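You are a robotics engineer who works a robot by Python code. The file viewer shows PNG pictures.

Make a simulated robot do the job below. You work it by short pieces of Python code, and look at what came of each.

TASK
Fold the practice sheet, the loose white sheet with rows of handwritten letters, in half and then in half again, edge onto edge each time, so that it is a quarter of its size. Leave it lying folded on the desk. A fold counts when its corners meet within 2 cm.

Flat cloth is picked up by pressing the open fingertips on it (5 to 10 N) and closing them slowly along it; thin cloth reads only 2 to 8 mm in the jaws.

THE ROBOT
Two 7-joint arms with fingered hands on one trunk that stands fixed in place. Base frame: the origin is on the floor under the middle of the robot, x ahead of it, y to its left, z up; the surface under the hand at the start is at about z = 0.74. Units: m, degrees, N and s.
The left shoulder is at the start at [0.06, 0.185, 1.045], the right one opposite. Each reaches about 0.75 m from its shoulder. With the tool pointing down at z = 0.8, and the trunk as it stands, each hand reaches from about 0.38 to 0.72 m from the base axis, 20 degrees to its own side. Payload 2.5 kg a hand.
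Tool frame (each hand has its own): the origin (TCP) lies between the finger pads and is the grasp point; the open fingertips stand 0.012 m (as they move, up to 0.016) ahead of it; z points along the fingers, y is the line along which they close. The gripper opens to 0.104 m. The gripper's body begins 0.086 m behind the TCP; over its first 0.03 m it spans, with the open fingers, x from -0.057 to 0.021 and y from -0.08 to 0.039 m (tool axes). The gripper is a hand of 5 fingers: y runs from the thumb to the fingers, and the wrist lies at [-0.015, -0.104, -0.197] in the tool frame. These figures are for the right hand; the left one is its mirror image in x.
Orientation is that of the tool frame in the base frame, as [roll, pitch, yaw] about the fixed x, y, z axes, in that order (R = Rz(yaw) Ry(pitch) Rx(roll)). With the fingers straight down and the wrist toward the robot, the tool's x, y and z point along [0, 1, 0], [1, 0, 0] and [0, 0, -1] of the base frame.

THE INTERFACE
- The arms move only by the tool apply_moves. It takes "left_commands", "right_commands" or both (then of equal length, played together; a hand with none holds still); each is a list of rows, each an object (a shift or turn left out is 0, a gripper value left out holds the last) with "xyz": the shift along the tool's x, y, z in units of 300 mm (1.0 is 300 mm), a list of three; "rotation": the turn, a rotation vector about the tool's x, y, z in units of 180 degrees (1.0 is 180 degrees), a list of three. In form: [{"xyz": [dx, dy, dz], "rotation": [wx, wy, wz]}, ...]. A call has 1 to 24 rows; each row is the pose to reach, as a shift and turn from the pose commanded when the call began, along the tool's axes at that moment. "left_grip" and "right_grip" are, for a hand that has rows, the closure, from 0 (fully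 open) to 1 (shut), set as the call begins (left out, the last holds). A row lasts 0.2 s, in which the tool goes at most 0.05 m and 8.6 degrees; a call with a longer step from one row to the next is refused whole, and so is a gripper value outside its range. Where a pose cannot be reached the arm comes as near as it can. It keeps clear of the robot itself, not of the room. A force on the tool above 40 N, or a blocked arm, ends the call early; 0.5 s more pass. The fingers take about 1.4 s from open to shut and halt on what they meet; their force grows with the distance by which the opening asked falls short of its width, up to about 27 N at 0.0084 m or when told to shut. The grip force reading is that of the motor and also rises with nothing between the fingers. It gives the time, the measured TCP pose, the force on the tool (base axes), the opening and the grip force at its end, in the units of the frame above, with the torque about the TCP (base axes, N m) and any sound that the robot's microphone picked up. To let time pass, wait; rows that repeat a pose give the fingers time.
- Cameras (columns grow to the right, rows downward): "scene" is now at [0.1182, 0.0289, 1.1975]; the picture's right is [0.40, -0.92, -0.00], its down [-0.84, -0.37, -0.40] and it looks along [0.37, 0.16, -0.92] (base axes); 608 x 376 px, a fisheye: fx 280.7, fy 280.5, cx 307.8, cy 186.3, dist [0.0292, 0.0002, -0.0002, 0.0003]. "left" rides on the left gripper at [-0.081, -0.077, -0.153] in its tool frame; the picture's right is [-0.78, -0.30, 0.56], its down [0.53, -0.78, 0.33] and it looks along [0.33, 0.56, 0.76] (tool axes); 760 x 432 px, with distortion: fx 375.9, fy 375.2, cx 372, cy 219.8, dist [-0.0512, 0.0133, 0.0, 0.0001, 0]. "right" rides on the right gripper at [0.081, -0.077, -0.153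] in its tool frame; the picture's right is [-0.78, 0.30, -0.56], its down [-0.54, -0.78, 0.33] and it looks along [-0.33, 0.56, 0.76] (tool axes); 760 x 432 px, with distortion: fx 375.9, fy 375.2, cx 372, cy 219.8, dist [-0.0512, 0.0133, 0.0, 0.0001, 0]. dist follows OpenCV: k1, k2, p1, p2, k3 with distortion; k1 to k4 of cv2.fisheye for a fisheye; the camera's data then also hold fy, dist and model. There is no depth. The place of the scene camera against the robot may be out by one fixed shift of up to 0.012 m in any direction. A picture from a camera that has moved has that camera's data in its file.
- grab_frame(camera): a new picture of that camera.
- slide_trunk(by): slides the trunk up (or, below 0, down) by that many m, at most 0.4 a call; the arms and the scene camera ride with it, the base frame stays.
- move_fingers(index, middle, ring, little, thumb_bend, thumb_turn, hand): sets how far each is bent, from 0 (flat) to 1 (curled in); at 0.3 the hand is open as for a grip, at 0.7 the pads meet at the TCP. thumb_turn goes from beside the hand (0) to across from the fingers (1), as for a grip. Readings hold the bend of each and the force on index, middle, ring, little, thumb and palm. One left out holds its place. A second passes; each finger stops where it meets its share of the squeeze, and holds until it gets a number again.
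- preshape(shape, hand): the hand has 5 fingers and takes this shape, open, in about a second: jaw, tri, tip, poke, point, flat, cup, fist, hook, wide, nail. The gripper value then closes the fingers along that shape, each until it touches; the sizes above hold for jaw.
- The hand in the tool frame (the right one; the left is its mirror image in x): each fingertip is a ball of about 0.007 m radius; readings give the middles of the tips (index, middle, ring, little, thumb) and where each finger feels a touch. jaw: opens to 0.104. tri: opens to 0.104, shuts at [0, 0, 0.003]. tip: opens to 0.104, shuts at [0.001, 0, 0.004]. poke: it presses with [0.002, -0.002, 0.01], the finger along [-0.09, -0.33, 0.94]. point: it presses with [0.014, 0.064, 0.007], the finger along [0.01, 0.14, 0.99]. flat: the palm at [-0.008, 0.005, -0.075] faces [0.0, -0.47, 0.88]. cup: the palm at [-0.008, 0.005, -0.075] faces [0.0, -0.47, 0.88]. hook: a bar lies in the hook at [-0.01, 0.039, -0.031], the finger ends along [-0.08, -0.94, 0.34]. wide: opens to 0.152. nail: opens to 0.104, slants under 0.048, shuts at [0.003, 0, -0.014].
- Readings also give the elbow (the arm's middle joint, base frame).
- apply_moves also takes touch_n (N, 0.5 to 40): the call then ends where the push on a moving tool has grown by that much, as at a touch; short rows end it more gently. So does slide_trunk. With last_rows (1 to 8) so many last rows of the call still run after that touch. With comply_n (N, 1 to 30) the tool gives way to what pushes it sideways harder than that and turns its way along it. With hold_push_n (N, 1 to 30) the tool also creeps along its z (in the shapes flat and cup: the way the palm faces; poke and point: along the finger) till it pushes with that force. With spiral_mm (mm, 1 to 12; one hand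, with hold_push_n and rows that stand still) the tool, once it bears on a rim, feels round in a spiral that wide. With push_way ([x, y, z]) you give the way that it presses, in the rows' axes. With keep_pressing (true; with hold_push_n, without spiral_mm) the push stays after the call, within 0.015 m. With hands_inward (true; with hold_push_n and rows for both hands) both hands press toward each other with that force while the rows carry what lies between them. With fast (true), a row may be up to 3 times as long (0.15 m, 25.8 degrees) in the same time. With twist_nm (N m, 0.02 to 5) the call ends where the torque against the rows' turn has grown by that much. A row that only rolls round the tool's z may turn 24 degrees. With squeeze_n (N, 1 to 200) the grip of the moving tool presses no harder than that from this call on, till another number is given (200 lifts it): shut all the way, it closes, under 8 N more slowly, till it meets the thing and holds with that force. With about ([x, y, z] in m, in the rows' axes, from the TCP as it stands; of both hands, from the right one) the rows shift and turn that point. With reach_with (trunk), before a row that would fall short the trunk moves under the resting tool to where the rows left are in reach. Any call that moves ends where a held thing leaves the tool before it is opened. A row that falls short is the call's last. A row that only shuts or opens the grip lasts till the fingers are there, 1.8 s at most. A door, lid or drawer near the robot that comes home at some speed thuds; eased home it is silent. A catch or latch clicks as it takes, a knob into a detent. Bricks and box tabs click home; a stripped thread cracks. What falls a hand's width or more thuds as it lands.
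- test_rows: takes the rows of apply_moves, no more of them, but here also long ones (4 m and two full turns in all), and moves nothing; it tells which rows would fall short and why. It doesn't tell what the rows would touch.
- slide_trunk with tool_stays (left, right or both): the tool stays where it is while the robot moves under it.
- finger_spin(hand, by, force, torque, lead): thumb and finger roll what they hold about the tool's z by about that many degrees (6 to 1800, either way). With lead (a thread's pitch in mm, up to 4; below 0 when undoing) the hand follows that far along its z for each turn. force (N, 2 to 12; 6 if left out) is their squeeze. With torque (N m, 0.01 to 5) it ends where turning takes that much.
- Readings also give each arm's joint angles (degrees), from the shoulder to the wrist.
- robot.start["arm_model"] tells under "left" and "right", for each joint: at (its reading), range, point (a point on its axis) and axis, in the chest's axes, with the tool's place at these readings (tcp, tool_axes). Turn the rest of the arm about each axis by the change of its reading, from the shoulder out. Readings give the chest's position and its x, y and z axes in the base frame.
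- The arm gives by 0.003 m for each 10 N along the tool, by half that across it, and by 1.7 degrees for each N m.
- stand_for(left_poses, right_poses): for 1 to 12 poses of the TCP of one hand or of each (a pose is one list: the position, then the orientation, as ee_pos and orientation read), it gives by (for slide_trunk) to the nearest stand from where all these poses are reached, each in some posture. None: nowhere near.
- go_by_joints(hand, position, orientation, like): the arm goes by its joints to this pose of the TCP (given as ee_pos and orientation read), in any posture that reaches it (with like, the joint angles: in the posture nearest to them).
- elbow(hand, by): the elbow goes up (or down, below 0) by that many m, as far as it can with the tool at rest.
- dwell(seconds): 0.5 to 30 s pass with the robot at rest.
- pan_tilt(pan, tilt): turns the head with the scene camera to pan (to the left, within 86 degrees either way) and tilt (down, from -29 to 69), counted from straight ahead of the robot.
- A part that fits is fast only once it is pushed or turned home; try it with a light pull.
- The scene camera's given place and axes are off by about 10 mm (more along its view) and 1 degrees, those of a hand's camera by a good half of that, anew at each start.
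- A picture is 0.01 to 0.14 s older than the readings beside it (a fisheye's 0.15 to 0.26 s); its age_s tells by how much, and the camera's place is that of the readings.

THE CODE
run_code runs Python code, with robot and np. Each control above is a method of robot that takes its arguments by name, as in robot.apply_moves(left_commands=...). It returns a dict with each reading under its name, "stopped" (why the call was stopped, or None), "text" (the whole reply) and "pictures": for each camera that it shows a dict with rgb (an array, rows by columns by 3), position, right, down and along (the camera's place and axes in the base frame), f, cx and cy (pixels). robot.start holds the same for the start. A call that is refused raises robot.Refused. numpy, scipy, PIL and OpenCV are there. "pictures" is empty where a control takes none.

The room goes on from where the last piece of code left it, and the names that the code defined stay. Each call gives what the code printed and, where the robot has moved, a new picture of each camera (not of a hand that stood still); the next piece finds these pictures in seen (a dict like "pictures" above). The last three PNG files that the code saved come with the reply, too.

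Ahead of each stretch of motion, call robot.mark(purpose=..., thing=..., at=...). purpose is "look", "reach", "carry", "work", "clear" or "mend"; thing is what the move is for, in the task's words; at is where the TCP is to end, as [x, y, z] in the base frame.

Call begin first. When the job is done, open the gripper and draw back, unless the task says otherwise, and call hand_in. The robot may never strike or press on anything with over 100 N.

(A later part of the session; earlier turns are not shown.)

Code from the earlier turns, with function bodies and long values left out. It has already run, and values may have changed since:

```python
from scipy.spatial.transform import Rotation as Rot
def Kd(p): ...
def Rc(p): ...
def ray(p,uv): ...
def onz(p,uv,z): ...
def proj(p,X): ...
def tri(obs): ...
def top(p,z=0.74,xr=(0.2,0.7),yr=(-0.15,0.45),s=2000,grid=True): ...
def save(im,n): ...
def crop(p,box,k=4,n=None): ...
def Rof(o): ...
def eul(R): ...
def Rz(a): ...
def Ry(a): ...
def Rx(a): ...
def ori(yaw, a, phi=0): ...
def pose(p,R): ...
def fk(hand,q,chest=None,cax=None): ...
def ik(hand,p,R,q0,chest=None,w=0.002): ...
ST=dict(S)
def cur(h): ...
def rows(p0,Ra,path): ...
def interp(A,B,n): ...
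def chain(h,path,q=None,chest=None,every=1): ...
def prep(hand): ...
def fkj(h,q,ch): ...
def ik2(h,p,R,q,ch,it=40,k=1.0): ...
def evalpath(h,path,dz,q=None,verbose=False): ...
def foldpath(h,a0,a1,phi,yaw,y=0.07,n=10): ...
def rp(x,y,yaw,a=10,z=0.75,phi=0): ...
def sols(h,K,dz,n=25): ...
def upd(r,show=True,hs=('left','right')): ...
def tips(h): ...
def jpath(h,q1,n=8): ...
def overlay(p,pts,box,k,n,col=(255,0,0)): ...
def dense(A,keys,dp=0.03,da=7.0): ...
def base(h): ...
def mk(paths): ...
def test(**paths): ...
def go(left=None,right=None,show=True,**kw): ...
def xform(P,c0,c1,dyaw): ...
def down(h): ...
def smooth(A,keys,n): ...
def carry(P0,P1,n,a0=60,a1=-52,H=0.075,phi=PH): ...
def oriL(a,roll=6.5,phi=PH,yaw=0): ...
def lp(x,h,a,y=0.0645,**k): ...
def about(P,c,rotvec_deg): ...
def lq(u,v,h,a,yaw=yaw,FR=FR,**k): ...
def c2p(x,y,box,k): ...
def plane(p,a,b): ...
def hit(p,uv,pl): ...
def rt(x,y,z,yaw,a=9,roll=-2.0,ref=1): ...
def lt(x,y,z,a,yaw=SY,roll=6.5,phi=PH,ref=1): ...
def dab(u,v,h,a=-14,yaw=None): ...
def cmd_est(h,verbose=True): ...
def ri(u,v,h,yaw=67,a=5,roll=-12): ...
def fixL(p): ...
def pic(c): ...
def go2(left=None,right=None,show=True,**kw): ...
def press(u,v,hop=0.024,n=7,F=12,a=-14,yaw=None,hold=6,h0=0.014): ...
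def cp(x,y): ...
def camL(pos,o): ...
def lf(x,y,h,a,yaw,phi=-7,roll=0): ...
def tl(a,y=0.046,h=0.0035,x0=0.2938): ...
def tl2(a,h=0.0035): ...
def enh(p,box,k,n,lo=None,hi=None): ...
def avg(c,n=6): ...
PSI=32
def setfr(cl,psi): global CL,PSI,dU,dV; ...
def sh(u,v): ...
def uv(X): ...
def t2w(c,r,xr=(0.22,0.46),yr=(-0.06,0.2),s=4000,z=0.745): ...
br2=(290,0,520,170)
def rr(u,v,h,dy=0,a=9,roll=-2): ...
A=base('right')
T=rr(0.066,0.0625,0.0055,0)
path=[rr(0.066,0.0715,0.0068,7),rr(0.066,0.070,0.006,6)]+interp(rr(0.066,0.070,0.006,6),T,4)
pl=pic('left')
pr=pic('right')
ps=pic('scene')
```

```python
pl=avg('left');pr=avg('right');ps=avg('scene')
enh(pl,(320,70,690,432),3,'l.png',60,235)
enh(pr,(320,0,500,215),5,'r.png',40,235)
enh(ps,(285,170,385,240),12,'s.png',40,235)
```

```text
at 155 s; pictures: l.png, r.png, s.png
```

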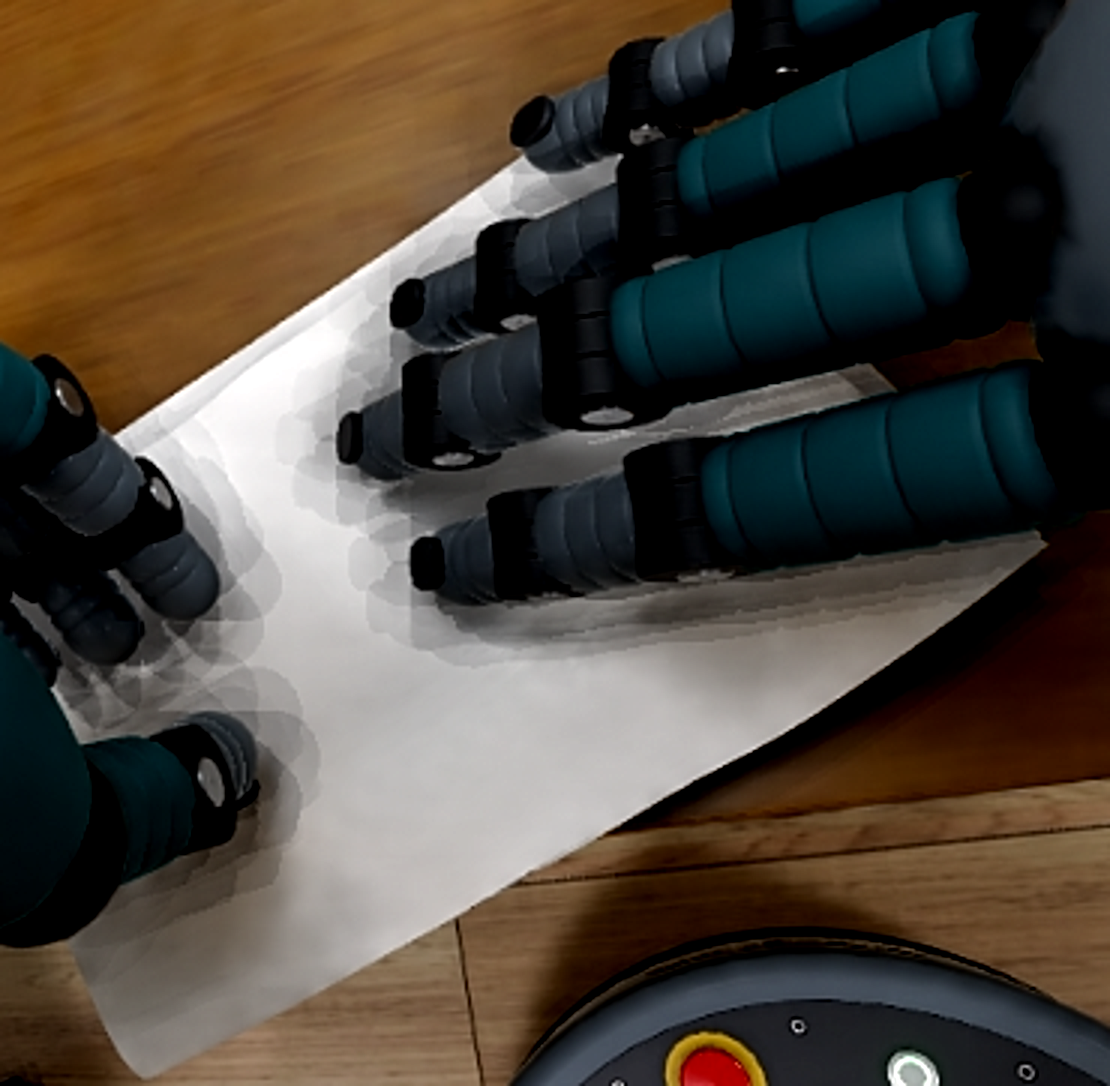

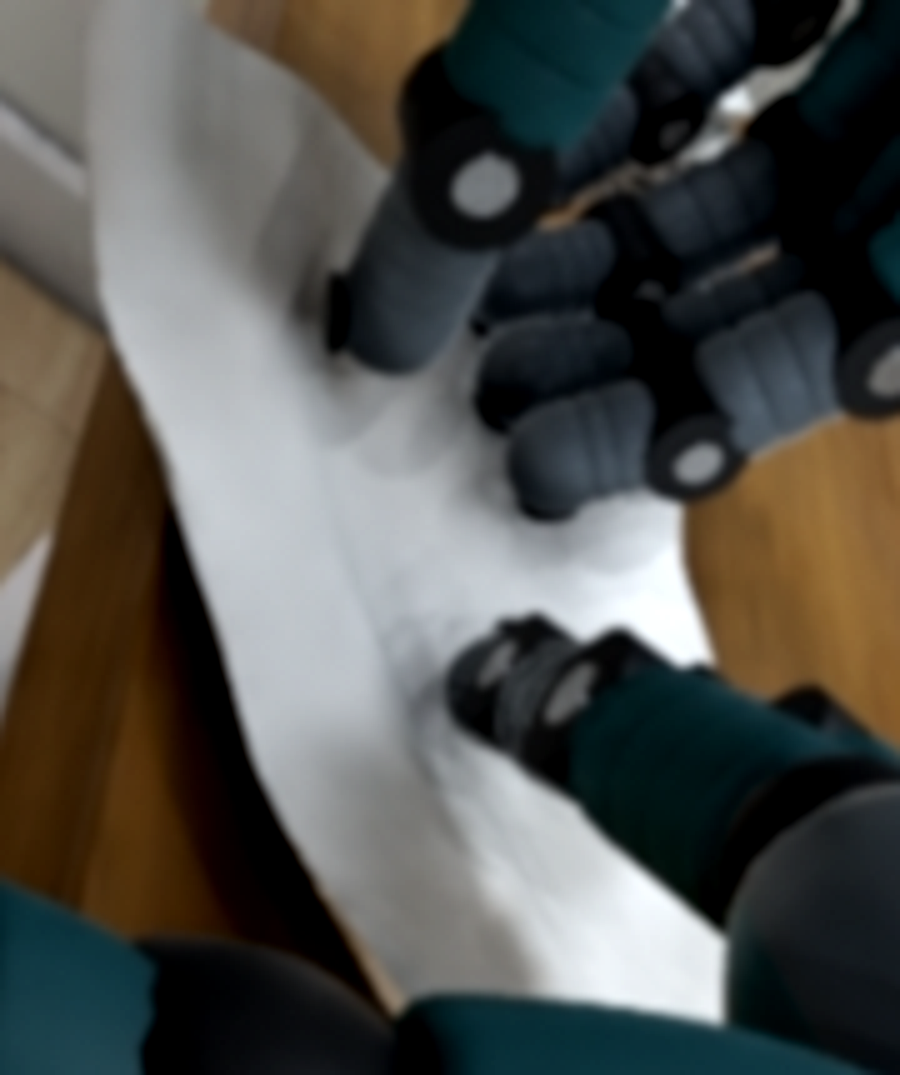

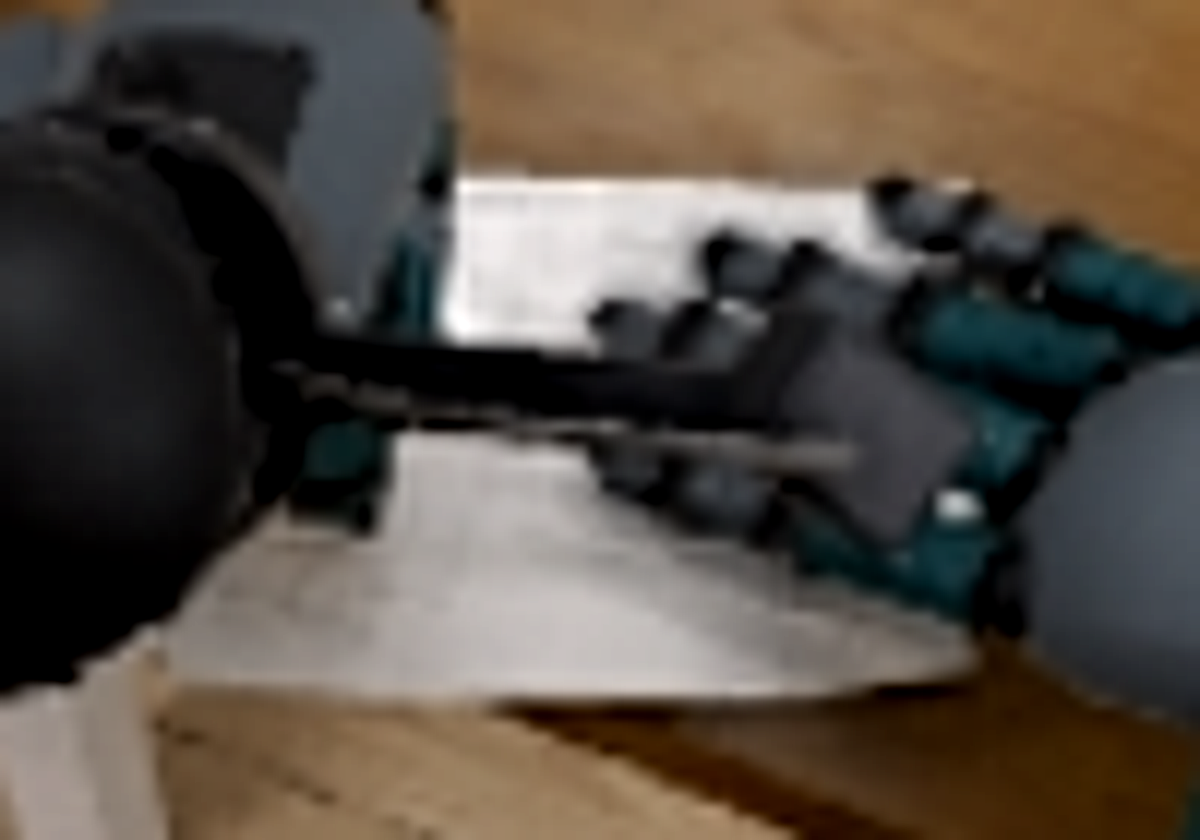

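```python
def curve3(pa,ca,pb,cb):
    # ca, cb: polylines in pixel coords; for each point of ca find the epipolar match on cb
    cb=np.array(cb,float);t=np.linspace(0,len(cb)-1,600);cbd=np.c_[np.interp(t,range(len(cb)),cb[:,0]),np.interp(t,range(len(cb)),cb[:,1])]
    vb=ray(pb,cbd);out=[]
    for q in ca:
        va=ray(pa,[q])[0];n=np.cross(va,pb['position']-pa['position']);n/=np.linalg.norm(n)
        i=np.argmin(abs(vb@n));X,e=tri([(pa,q),(pb,cbd[i])]);out.append(np.r_[X,abs(vb[i]@n)*1000])
    return np.array(out)
bL=(320,70,690,432);bR=(320,0,500,215)
cl=[c2p(*q,bL,3) for q in [(147,1078),(260,1022),(400,948),(520,882),(620,826),(780,738),(900,652),(1048,543)]]
cr=[c2p(*q,bR,5) for q in [(95,0),(88,150),(100,290),(165,460),(215,630),(255,765),(320,885),(398,1010)]]
C=curve3(pr,cr,pl,cl);print(C);print(uv(C[:,:3]))
```

```text
[[ 0.2494  0.1113  0.7472 13.8341]
 [ 0.2558  0.0985  0.7384  0.0554]
 [ 0.2634  0.0794  0.7354  0.2911]
 [ 0.2743  0.0515  0.7398  0.3278]
 [ 0.2834  0.0289  0.7415  0.1771]
 [ 0.2898  0.0124  0.7429  0.4929]
 [ 0.2968 -0.0016  0.7464  0.293 ]
 [ 0.3039 -0.0153  0.7508  0.3698]]
[[-0.0029  0.1489  0.0072]
 [-0.0018  0.1347 -0.0016]
 [-0.0019  0.1141 -0.0046]
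 [-0.0021  0.0842 -0.0002]
 [-0.0022  0.0598  0.0015]
 [-0.0024  0.0421  0.0029]
 [-0.0012  0.0265  0.0064]
 [ 0.0002  0.0111  0.0108]]
at 155 s; pictures: none, as the robot has not moved
```

```python
TLF=np.array(ST['right_fingertips'])*[-1,1,1]
TLF[0]=[-0.0168,0.0984,-0.026];TLF[1]=[0.0113,0.1062,-0.0195];TLF[2]=[0.0319,0.0955,-0.0225]
def lfl(x,y,z,yaw,a=12,roll=0,ref=1):
    f=np.array([np.cos(np.radians(yaw)),np.sin(np.radians(yaw)),0])
    R=Rot.from_rotvec(np.radians(roll)*f).as_matrix()@ori(yaw,a);return (np.array([x,y,z])-R@TLF[ref],R)
S0=lfl(0.235,0.135,0.745,-42,a=15)
print(S0[0],eul(S0[1]),S0[0]+TLF@S0[1].T, S0[0]+S0[1]@[0.015,-0.104,-0.197], S0[0]+S0[1]@[-0.081,-0.077,-0.153])
A=base('left')
K1=lf(0.305,0.12,0.05,0,8)
K2=lf(0.24,0.15,0.075,10,-15)
path=smooth(A,[lf(0.319,0.113,0.02,-5,16),K1,K2],9)
test(left=path)
test(left=dense(A,[K1,K2,lfl(0.235,0.135,0.79,-42,a=15),S0],dp=0.04,da=8))
print(ST['left_elbow'],ST['left_joint angles'])
for n in ['left','right']:
    print([ (j['range']) for j in robot.start['arm_model'][n]['joints']] if 'joints' in robot.start['arm_model'][n] else robot.start['arm_model'][n].keys())
```

```text
[0.155  0.1919 0.6987] [165.   0.  48.] [[0.2093 0.1203 0.7493]
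 [0.235  0.135  0.745 ]
 [0.2405 0.1577 0.7451]
 [0.2376 0.1889 0.7516]
 [0.035  0.1554 0.7725]] [0.0524 0.3043 0.862 ] [0.0161 0.2079 0.8265]
left hand would fall short: row 6, 7, 8, 9 (row 6: joint 4 at its end (1 is at the shoulder); short by 0.018 m and 5.0 degrees; the last pose is in reach with the trunk moved by 0.05 m; with reach_with the robot looks for a place from which the rows are in reach)
left fingertips at the last pose, as now bent (base frame): [[0.238, 0.133, 0.818], [0.243, 0.15, 0.816], [0.247, 0.167, 0.817], [0.252, 0.182, 0.828], [0.21, 0.147, 0.813]]
left hand would fall short: row 4, 5, 6, 7 (row 4: joint 4 at its end (1 is at the shoulder); short by 0.011 m and 3.0 degrees; another posture of the arm reaches the last pose; with reach_with the robot looks for a place from which the rows are in reach)
left fingertips at the last pose, as now bent (base frame): [[0.162, 0.177, 0.699], [0.174, 0.19, 0.699], [0.185, 0.203, 0.703], [0.194, 0.215, 0.715], [0.144, 0.202, 0.692]]
[0.0375, 0.2909, 0.9199] [-8.2, 24.9, -37.5, 126.0, -10.0, -83.4, 64.1]
dict_keys(['at', 'range', 'point', 'axis', 'slides', 'tcp', 'tool_axes'])
dict_keys(['at', 'range', 'point', 'axis', 'slides', 'tcp', 'tool_axes'])
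at 155 s; pictures: scene
```

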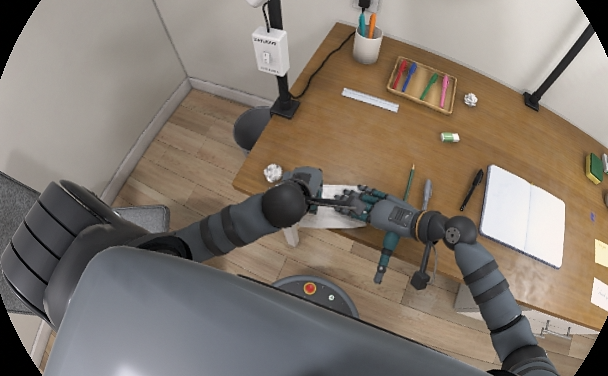

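```python
print(robot.start['arm_model']['left']['range'])
A=base('left')
S0=lfl(0.228,0.142,0.750,-43,a=15)
keys=[lf(0.317,0.114,0.026,-8,14),lf(0.285,0.135,0.042,-9,-8),lf(0.228,0.185,0.024,-4,-33),S0]
pathL=smooth(A,keys,16)
test(left=pathL)
VF=0.0755
def arc(th,u=0.055,rad=0.05,yaw=-42,a=15,off=0.008):
    t=np.radians(th);v=VF+rad*np.cos(t)+off*np.sin(t);h=rad*np.sin(t)-off*np.cos(t)
    return lfl(*sh(u,v),0.74+h,yaw,a=a)
sw=[lfl(0.255,0.108,0.728,-43,a=15),arc(25,0.012),arc(50,0.04),arc(90),arc(120),arc(145),arc(175)]
test(left=[keys[0],keys[1],keys[2],S0]+sw)
for P in sw: print(np.round(uv(P[0]+TLF@P[1].T),3).tolist())
```

```text
[[-66.0, 170.0], [-23.0, 147.0], [-147.0, 147.0], [2.0, 144.0], [-164.0, 164.0], [-115.0, 115.0], [-172.0, 172.0]]
every row is in reach
left fingertips at the last pose, as now bent (base frame): [[0.156, 0.185, 0.704], [0.168, 0.198, 0.704], [0.179, 0.211, 0.708], [0.188, 0.222, 0.72], [0.138, 0.21, 0.697]]
every row is in reach
left fingertips at the last pose, as now bent (base frame): [[0.276, 0.061, 0.706], [0.288, 0.074, 0.706], [0.298, 0.087, 0.71], [0.308, 0.099, 0.722], [0.258, 0.086, 0.699]]
[[-0.028, 0.14, -0.008], [0.001, 0.144, -0.012], [0.015, 0.163, -0.012], [0.025, 0.192, -0.005], [-0.175, 0.241, 0.016]]
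[[-0.017, 0.12, 0.018], [0.012, 0.124, 0.014], [0.026, 0.143, 0.014], [0.035, 0.173, 0.02], [-0.166, 0.218, 0.041]]
[[0.011, 0.11, 0.037], [0.04, 0.114, 0.033], [0.054, 0.133, 0.033], [0.063, 0.163, 0.04], [-0.138, 0.208, 0.061]]
[[0.026, 0.079, 0.054], [0.055, 0.084, 0.05], [0.069, 0.103, 0.05], [0.078, 0.133, 0.057], [-0.123, 0.177, 0.078]]
[[0.026, 0.053, 0.052], [0.055, 0.057, 0.047], [0.069, 0.076, 0.047], [0.078, 0.106, 0.054], [-0.123, 0.151, 0.075]]
[[0.026, 0.035, 0.039], [0.055, 0.039, 0.035], [0.069, 0.058, 0.035], [0.078, 0.088, 0.042], [-0.123, 0.133, 0.063]]
[[0.026, 0.022, 0.017], [0.055, 0.026, 0.012], [0.069, 0.045, 0.012], [0.078, 0.075, 0.019], [-0.123, 0.12, 0.04]]
at 155 s; pictures: scene
```

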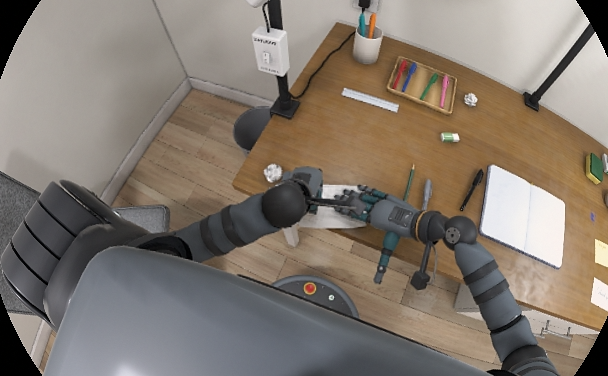

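```python
robot.mark(purpose='work',thing='practice sheet: hold the right half down beside the middle line',at=[float(v) for v in base('right')[0]])
r=go(right=[base('right')]*5,hold_push_n=9,push_way=down('right'),keep_pressing=True)
print(uv(tips('right')),ST['right_bend'])
robot.mark(purpose='reach',thing='overhanging left corner of the practice sheet',at=[float(v) for v in S0[0]])
r=go2(left=pathL)
r=upd(robot.preshape(shape='flat',hand='left'))
print(ST['left_fingertips'],ST['left_bend']);print(tips('left'));print(uv(tips('right')))
pl=pic('left');pr=pic('right');ps=pic('scene')
crop(pr,(250,0,600,260),4,'r.png')
save(top(ps,0.745,(0.18,0.46),(-0.06,0.24),3500),'s.png')
```

```text
stopped: None t 156.4 chest [0.0011, -0.0001, 1.1687]
right [0.3207, -0.0411, 0.7114] [171.3, 1.8, 171.5] F [-0.8, -1.0, 6.5] w 0.1659 g 0.3 ff [0.4, 0.2, 0.0, 0.0, 0.0, 0.0] q [12.0, 36.6, -47.2, 98.4, -110.2, 47.0, 123.5]
[[ 0.0417  0.0645  0.0056]
 [ 0.0658  0.0639  0.0069]
 [ 0.0786  0.0433  0.0079]
 [ 0.0856  0.014   0.0187]
 [-0.117  -0.0118  0.0485]] [0.02, 0.0, 0.01, 0.0, 0.06, 0.01]
stopped: None t 160.8 chest [0.0001, 0.0006, 1.1679]
left [0.1494, 0.1989, 0.7043] [165.2, 0.5, 47.0] F [-0.7, -0.4, 0.1] w 0.0142 g 0.0 ff [0.0, 0.0, 0.0, 0.0, 0.1, 0.1] q [-62.6, 52.0, -7.9, 112.3, -11.7, 12.1, 27.6]
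stopped: None t 161.8 chest [0.0002, 0.0003, 1.1679]
left [0.1499, 0.2, 0.7049] [165.2, 0.5, 47.0] F [0.8, -0.1, 0.4] w 0.0961 g 0.1 ff [0.1, 0.0, 0.0, 0.0, 0.0, 0.0] q [-62.8, 51.9, -7.8, 112.3, -11.7, 12.1, 27.5]
right [0.3221, -0.0408, 0.7099] [171.3, 2.0, 171.2] F [0.8, -0.6, 7.4] w 0.166 g 0.1 ff [0.1, 0.1, 0.1, 0.0, 0.0, 0.0] q [11.8, 36.4, -47.2, 98.1, -110.5, 46.5, 123.4]
[[-0.0107, 0.0921, -0.0192], [0.0111, 0.1053, -0.0178], [0.0317, 0.0914, -0.0171], [0.0553, 0.0702, -0.03], [-0.045, 0.0554, -0.047]] [0.05, 0.01, 0.06, 0.09, 0.32, 0.09]
[[0.2044 0.1351 0.7471]
 [0.2289 0.1421 0.7489]
 [0.2332 0.1662 0.7445]
 [0.2319 0.1997 0.7514]
 [0.15   0.1391 0.7649]]
[[ 0.0441  0.0649  0.0065]
 [ 0.0685  0.0648  0.0075]
 [ 0.0801  0.0434  0.0076]
 [ 0.087   0.0134  0.0174]
 [-0.1158 -0.0112  0.0466]]
at 162 s; pictures: scene, right, left, r.png, s.png
```

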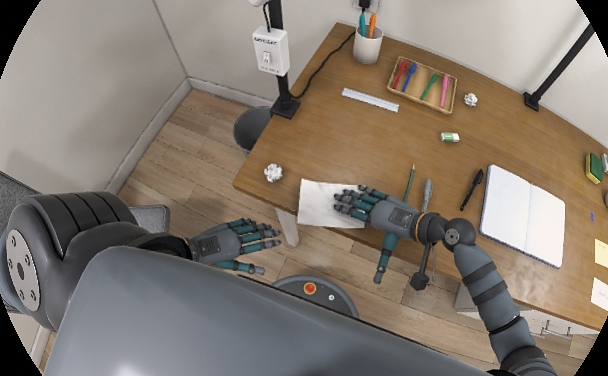

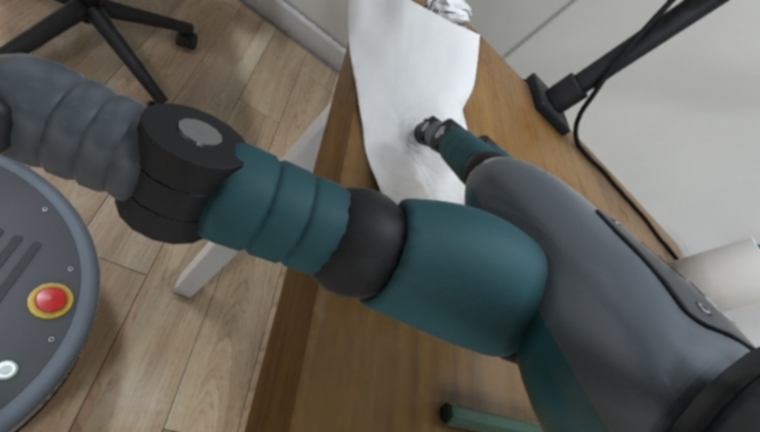

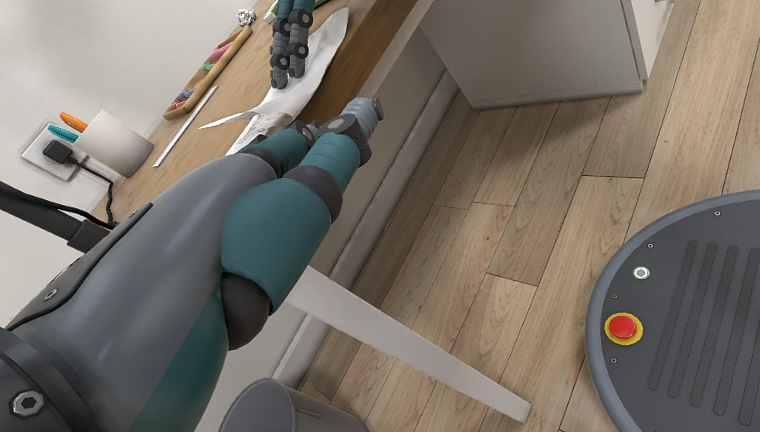

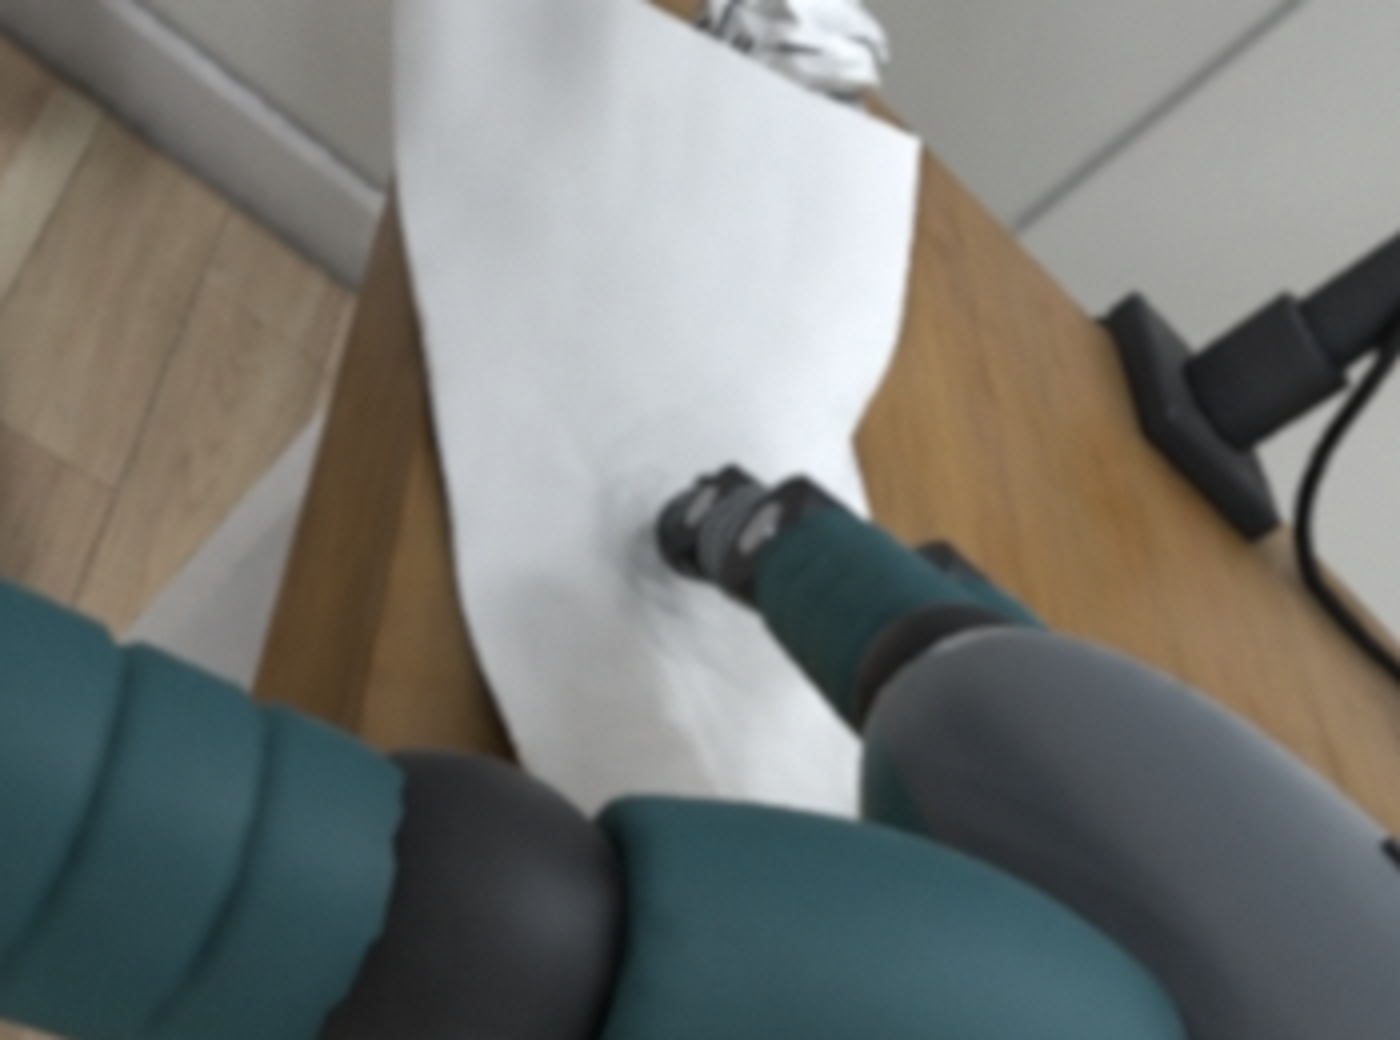

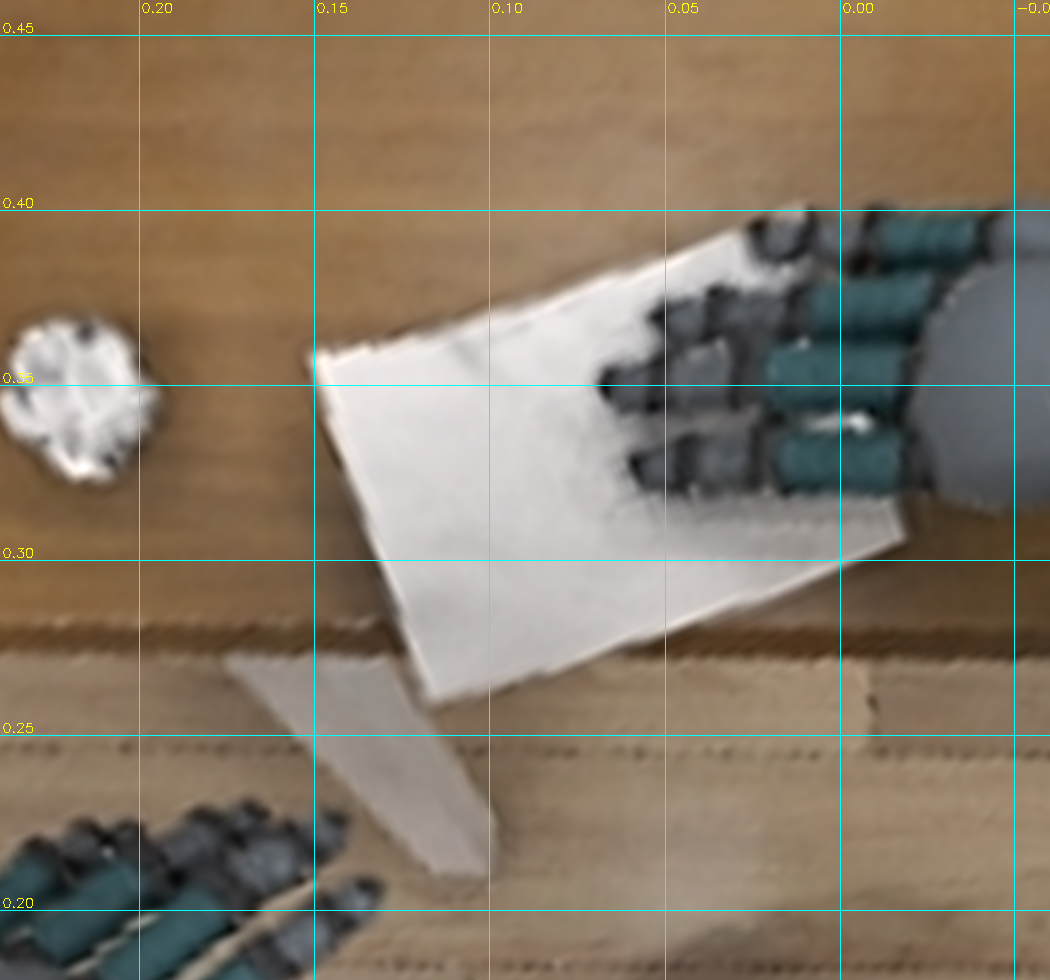

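```python
TLF=np.array(ST['left_fingertips'])
pl=avg('left');pr=avg('right')
bL=(180,0,400,180);crop(pl,bL,6,'l.png')
bR=(250,0,600,260)
cr=[c2p(*q,bR,4) for q in [(398,0),(398,150),(420,320),(445,480),(465,610),(520,760)]]
cs=[proj(ps,[0.46-r_/3500,0.24-c_/3500,0.745])[0] for c_,r_ in [(432,704),(550,675),(680,628),(800,585),(906,541)]]
C=curve3(pr,cr,ps,cs);print(C);print(uv(C[:,:3]))
X,e=tri([(pr,c2p(922,138,bR,4)),(ps,proj(ps,[0.46-355/3500,0.24-308/3500,0.745])[0]),(pl,(198,128))]);print('UL',X,e,uv(X))
```

```text
[[ 0.2561  0.1161  0.7479  6.5913]
 [ 0.2653  0.102   0.7353  0.0181]
 [ 0.2759  0.0682  0.7335  0.0231]
 [ 0.2859  0.0425  0.731   0.0514]
 [ 0.2934  0.0235  0.729   0.0617]
 [ 0.3015 -0.0012  0.7336  0.0089]]
[[ 0.0052  0.1509  0.0079]
 [ 0.0084  0.1344 -0.0047]
 [ 0.0056  0.0991 -0.0065]
 [ 0.0052  0.0715 -0.009 ]
 [ 0.005   0.0511 -0.011 ]
 [ 0.0033  0.0251 -0.0064]]
UL [0.3429 0.1441 0.7804] [array([ 2.8, -1.3]), array([0. , 0.3]), array([1.7, 1.4])] [[0.0961 0.1443 0.0404]]
at 162 s; pictures: l.png
```

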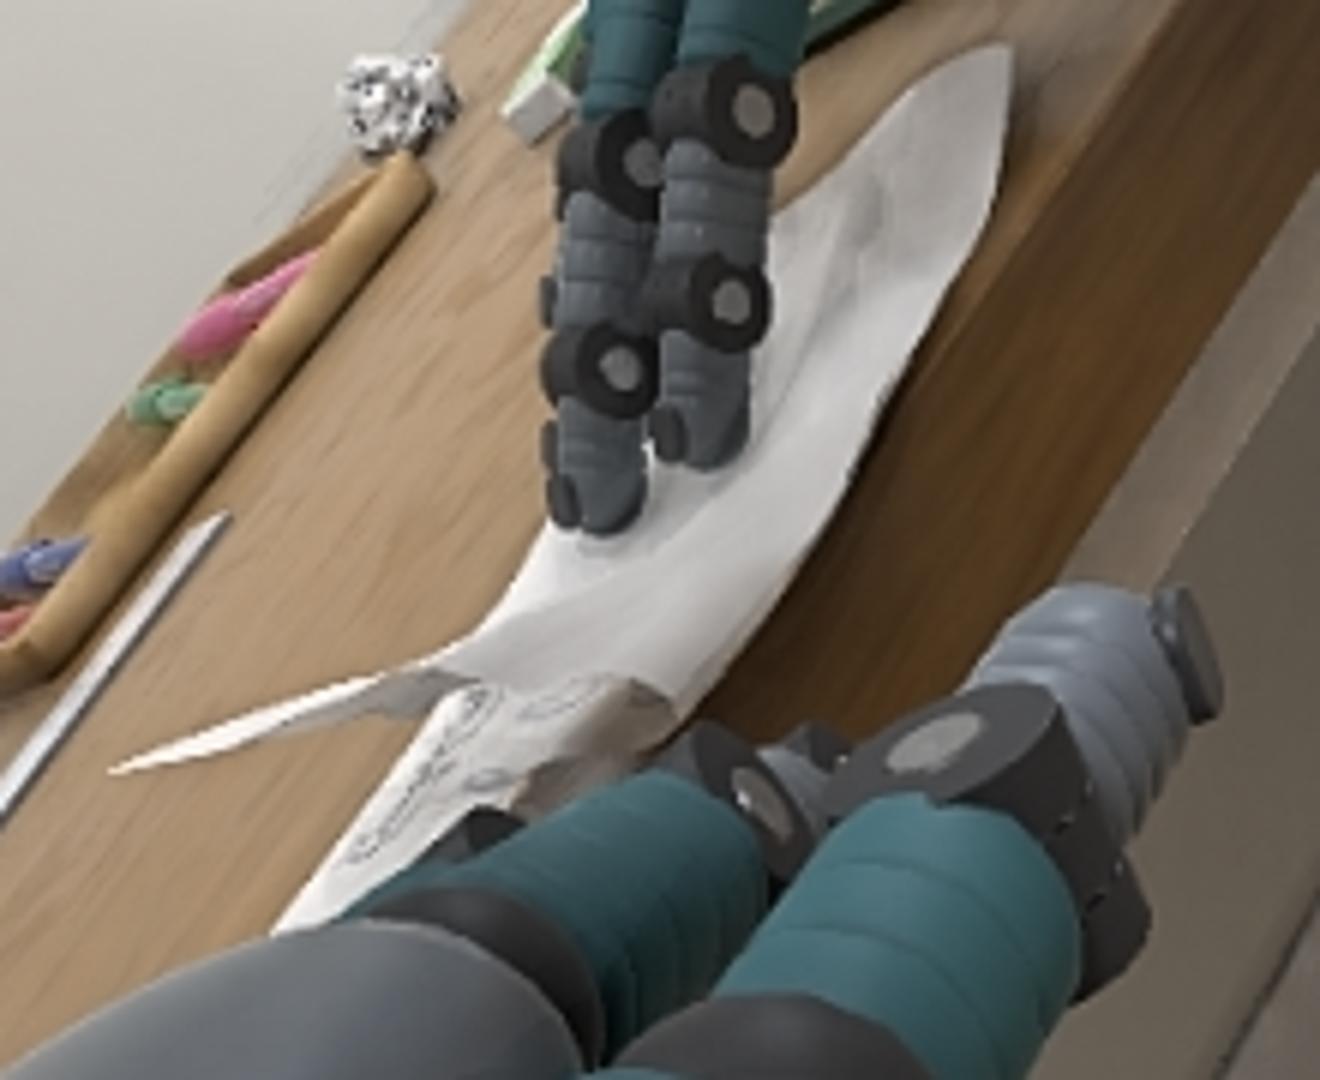

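```python
X,e=tri([(pl,c2p(682,716,bL,6)),(ps,proj(ps,[0.46-704/3500,0.24-432/3500,0.745])[0])]);print('CL',X,e,uv(X))
X,e=tri([(pl,c2p(1008,45,bL,6)),(ps,proj(ps,[0.46-541/3500,0.24-906/3500,0.745])[0])]);print('CR',X,e,uv(X))
cl=[c2p(*q,bL,6) for q in [(682,716),(760,620),(835,510),(910,355),(985,220),(1008,45)]]
C=curve3(pr,cr,pl,cl);print(C);print(uv(C[:,:3]))
overlay(pl,tips('right')[:3],bL,6,'l.png')
for yaw in [-37,-43,-48]:
    P=lfl(0.262,0.104,0.727,yaw,a=15,roll=0);print(yaw,np.round(P[0]+TLF@P[1].T,3).tolist(),np.round(uv(P[0]+TLF@P[1].T),3).tolist())
```

```text
CL [0.2577 0.116  0.7504] [array([ 0.4, -0.2]), array([-0.1, -0.1])] [[0.0066 0.1502 0.0104]]
CR [ 0.3033 -0.0177  0.7529] [array([ 0.6, -0.4]), array([-0.1, -0.3])] [[-0.0012  0.0091  0.0129]]
[[ 0.2529  0.1067  0.7513  0.0798]
 [ 0.259   0.0698  0.751   0.0314]
 [ 0.2634  0.024   0.7593  0.0142]
 [ 0.2788  0.0224  0.7467 11.0964]
 [ 0.2896  0.0131  0.7414 22.1789]
 [ 0.3046  0.0017  0.7361 24.4246]]
[[-0.0013  0.1433  0.0113]
 [-0.0095  0.1068  0.011 ]
 [-0.0226  0.0627  0.0193]
 [-0.0089  0.0555  0.0067]
 [-0.0024  0.0428  0.0014]
 [ 0.0073  0.0266 -0.0039]]
-37 [[0.238, 0.094, 0.725], [0.262, 0.104, 0.727], [0.264, 0.128, 0.723], [0.259, 0.162, 0.73], [0.184, 0.093, 0.742]] [[-0.019, 0.137, -0.015], [0.006, 0.137, -0.013], [0.017, 0.159, -0.017], [0.025, 0.192, -0.01], [-0.071, 0.156, 0.002]]
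-43 [[0.238, 0.097, 0.725], [0.262, 0.104, 0.727], [0.266, 0.128, 0.723], [0.265, 0.162, 0.73], [0.183, 0.101, 0.742]] [[-0.019, 0.14, -0.015], [0.006, 0.137, -0.013], [0.019, 0.158, -0.017], [0.03, 0.19, -0.01], [-0.068, 0.164, 0.002]]
-48 [[0.237, 0.099, 0.725], [0.262, 0.104, 0.727], [0.268, 0.128, 0.723], [0.27, 0.161, 0.73], [0.183, 0.108, 0.742]] [[-0.019, 0.142, -0.015], [0.006, 0.137, -0.013], [0.021, 0.157, -0.017], [0.035, 0.187, -0.01], [-0.066, 0.171, 0.002]]
at 162 s; pictures: l.png
```

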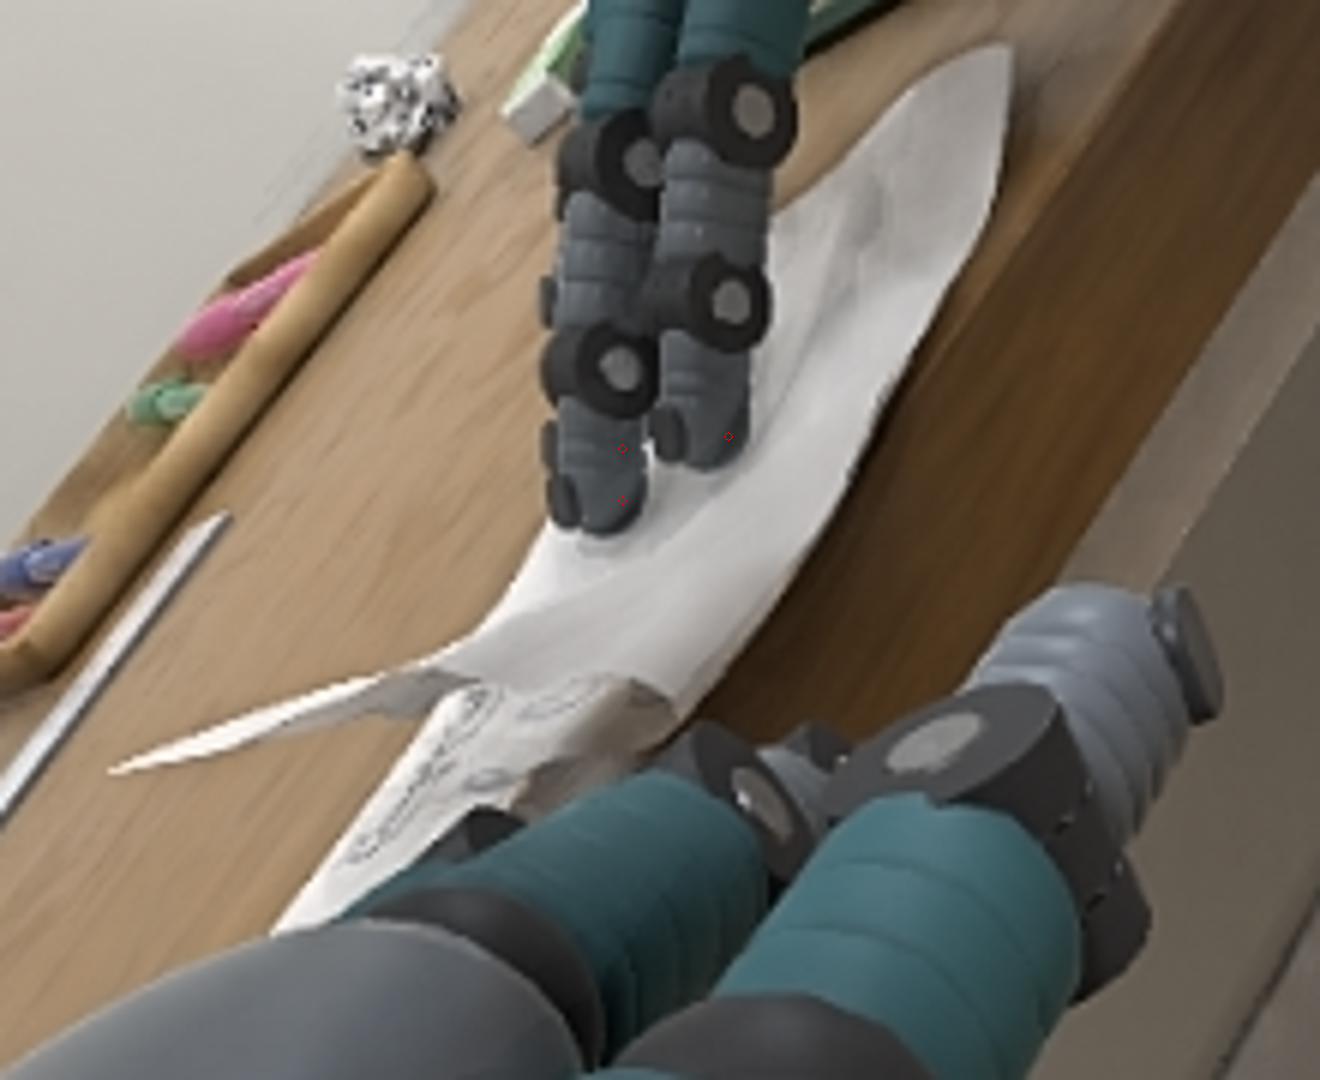

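```python
VF=0.0765
def arc(th,u=0.063,rad=0.048,yaw=-42,a=15,off=0.008,roll=-4):
    t=np.radians(th);v=VF+rad*np.cos(t)+off*np.sin(t);h=rad*np.sin(t)-off*np.cos(t)
    return lfl(*sh(u,v),0.74+h,yaw,a=a,roll=roll)
A=base('left')
U0=lfl(0.266,0.102,0.728,-32,a=15,roll=0)
p1=smooth(A,[lfl(0.243,0.124,0.729,-37,a=15),U0],6)
keys=[lfl(0.2675,0.101,0.746,-36,a=15,roll=1),arc(32,0.020,rad=0.052,yaw=-43,roll=0),arc(52,0.042,yaw=-45,roll=0),arc(72,0.060,yaw=-43,roll=0),arc(92,0.064,yaw=-40,roll=0)]
p2=smooth(U0,keys,14)
for P in p1+p2:
    X=P[0]+TLF@P[1].T;print(np.round(X[1],3),np.round(X[2],3),np.round(uv(X)[:2],3).tolist())
test(left=p1+p2)
```

```text
[0.231 0.138 0.742] [0.235 0.162 0.738] [[-0.035, 0.182, 0.0], [-0.01, 0.18, 0.002]]
[0.236 0.131 0.735] [0.239 0.156 0.731] [[-0.033, 0.173, -0.007], [-0.007, 0.172, -0.005]]
[0.243 0.124 0.729] [0.245 0.148 0.725] [[-0.029, 0.163, -0.013], [-0.004, 0.163, -0.011]]
[0.252 0.115 0.727] [0.253 0.14  0.723] [[-0.025, 0.151, -0.015], [0.001, 0.152, -0.013]]
[0.26  0.108 0.727] [0.26  0.132 0.723] [[-0.02, 0.14, -0.015], [0.005, 0.142, -0.013]]
[0.266 0.102 0.728] [0.266 0.126 0.724] [[-0.016, 0.132, -0.014], [0.009, 0.134, -0.012]]
[0.266 0.102 0.734] [0.267 0.126 0.729] [[-0.016, 0.132, -0.009], [0.009, 0.134, -0.006]]
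[0.267 0.101 0.74 ] [0.268 0.126 0.736] [[-0.016, 0.132, -0.003], [0.01, 0.133, -0.0]]
[0.268 0.101 0.746] [0.269 0.126 0.742] [[-0.015, 0.132, 0.004], [0.01, 0.133, 0.006]]
[0.269 0.1   0.751] [0.271 0.125 0.747] [[-0.014, 0.132, 0.009], [0.011, 0.131, 0.011]]
[0.271 0.099 0.755] [0.274 0.124 0.751] [[-0.012, 0.131, 0.013], [0.013, 0.13, 0.015]]
[0.276 0.098 0.759] [0.28  0.122 0.754] [[-0.009, 0.129, 0.016], [0.017, 0.127, 0.019]]
[0.283 0.097 0.762] [0.287 0.121 0.758] [[-0.003, 0.126, 0.02], [0.023, 0.123, 0.022]]
[0.292 0.096 0.767] [0.297 0.12  0.763] [[0.006, 0.122, 0.025], [0.031, 0.118, 0.027]]
[0.303 0.094 0.772] [0.308 0.118 0.768] [[0.015, 0.117, 0.03], [0.041, 0.113, 0.032]]
[0.314 0.093 0.777] [0.319 0.117 0.773] [[0.025, 0.111, 0.035], [0.05, 0.108, 0.037]]
[0.323 0.09  0.782] [0.328 0.114 0.777] [[0.033, 0.105, 0.04], [0.058, 0.102, 0.042]]
[0.33  0.086 0.785] [0.334 0.11  0.781] [[0.037, 0.097, 0.043], [0.062, 0.095, 0.045]]
[0.334 0.08  0.787] [0.337 0.104 0.783] [[0.038, 0.09, 0.045], [0.063, 0.089, 0.047]]
[0.336 0.075 0.788] [0.339 0.099 0.784] [[0.039, 0.084, 0.046], [0.064, 0.083, 0.048]]
every row is in reach
left fingertips at the last pose, as now bent (base frame): [[0.312, 0.067, 0.787], [0.337, 0.075, 0.788], [0.34, 0.1, 0.783], [0.337, 0.133, 0.79], [0.258, 0.068, 0.804]]
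at 162 s; pictures: scene
```

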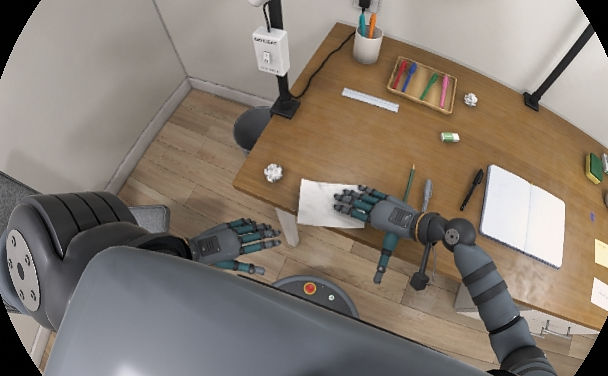

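```python
robot.mark(purpose='work',thing='practice sheet: lift the left half for the second fold',at=[float(v) for v in p2[7][0]])
r=go2(left=p1+p2[:8])
print(uv(tips('left'))[:3]);print(uv(tips('right'))[:3],ST['right_wrist_force'])
pl=pic('left');pr=pic('right');ps=pic('scene')
crop(pr,(250,0,600,260),3,'r.png')
crop(pl,(150,0,450,230),4,'l.png')
save(top(ps,0.745,(0.18,0.46),(-0.06,0.24),3000),'s.png')
```

```text
stopped: None t 165.0 chest [0.0006, 0.0002, 1.1679]
left [0.2162, 0.1558, 0.7219] [165.4, 0.7, 45.6] F [-0.8, 0.1, 0.5] w 0.0961 g 0.0 ff [0.1, 0.1, 0.0, 0.0, 0.1, 0.1] q [-40.8, 59.6, -24.6, 119.0, -5.3, -3.9, 30.4]
[[0.0071 0.1192 0.0301]
 [0.033  0.1178 0.0276]
 [0.0489 0.1362 0.0291]]
[[0.0433 0.067  0.0075]
 [0.068  0.0655 0.0082]
 [0.0796 0.0442 0.0081]] [-0.4, -1.4, 9.3]
at 165 s; pictures: scene, left, r.png, l.png, s.png
```

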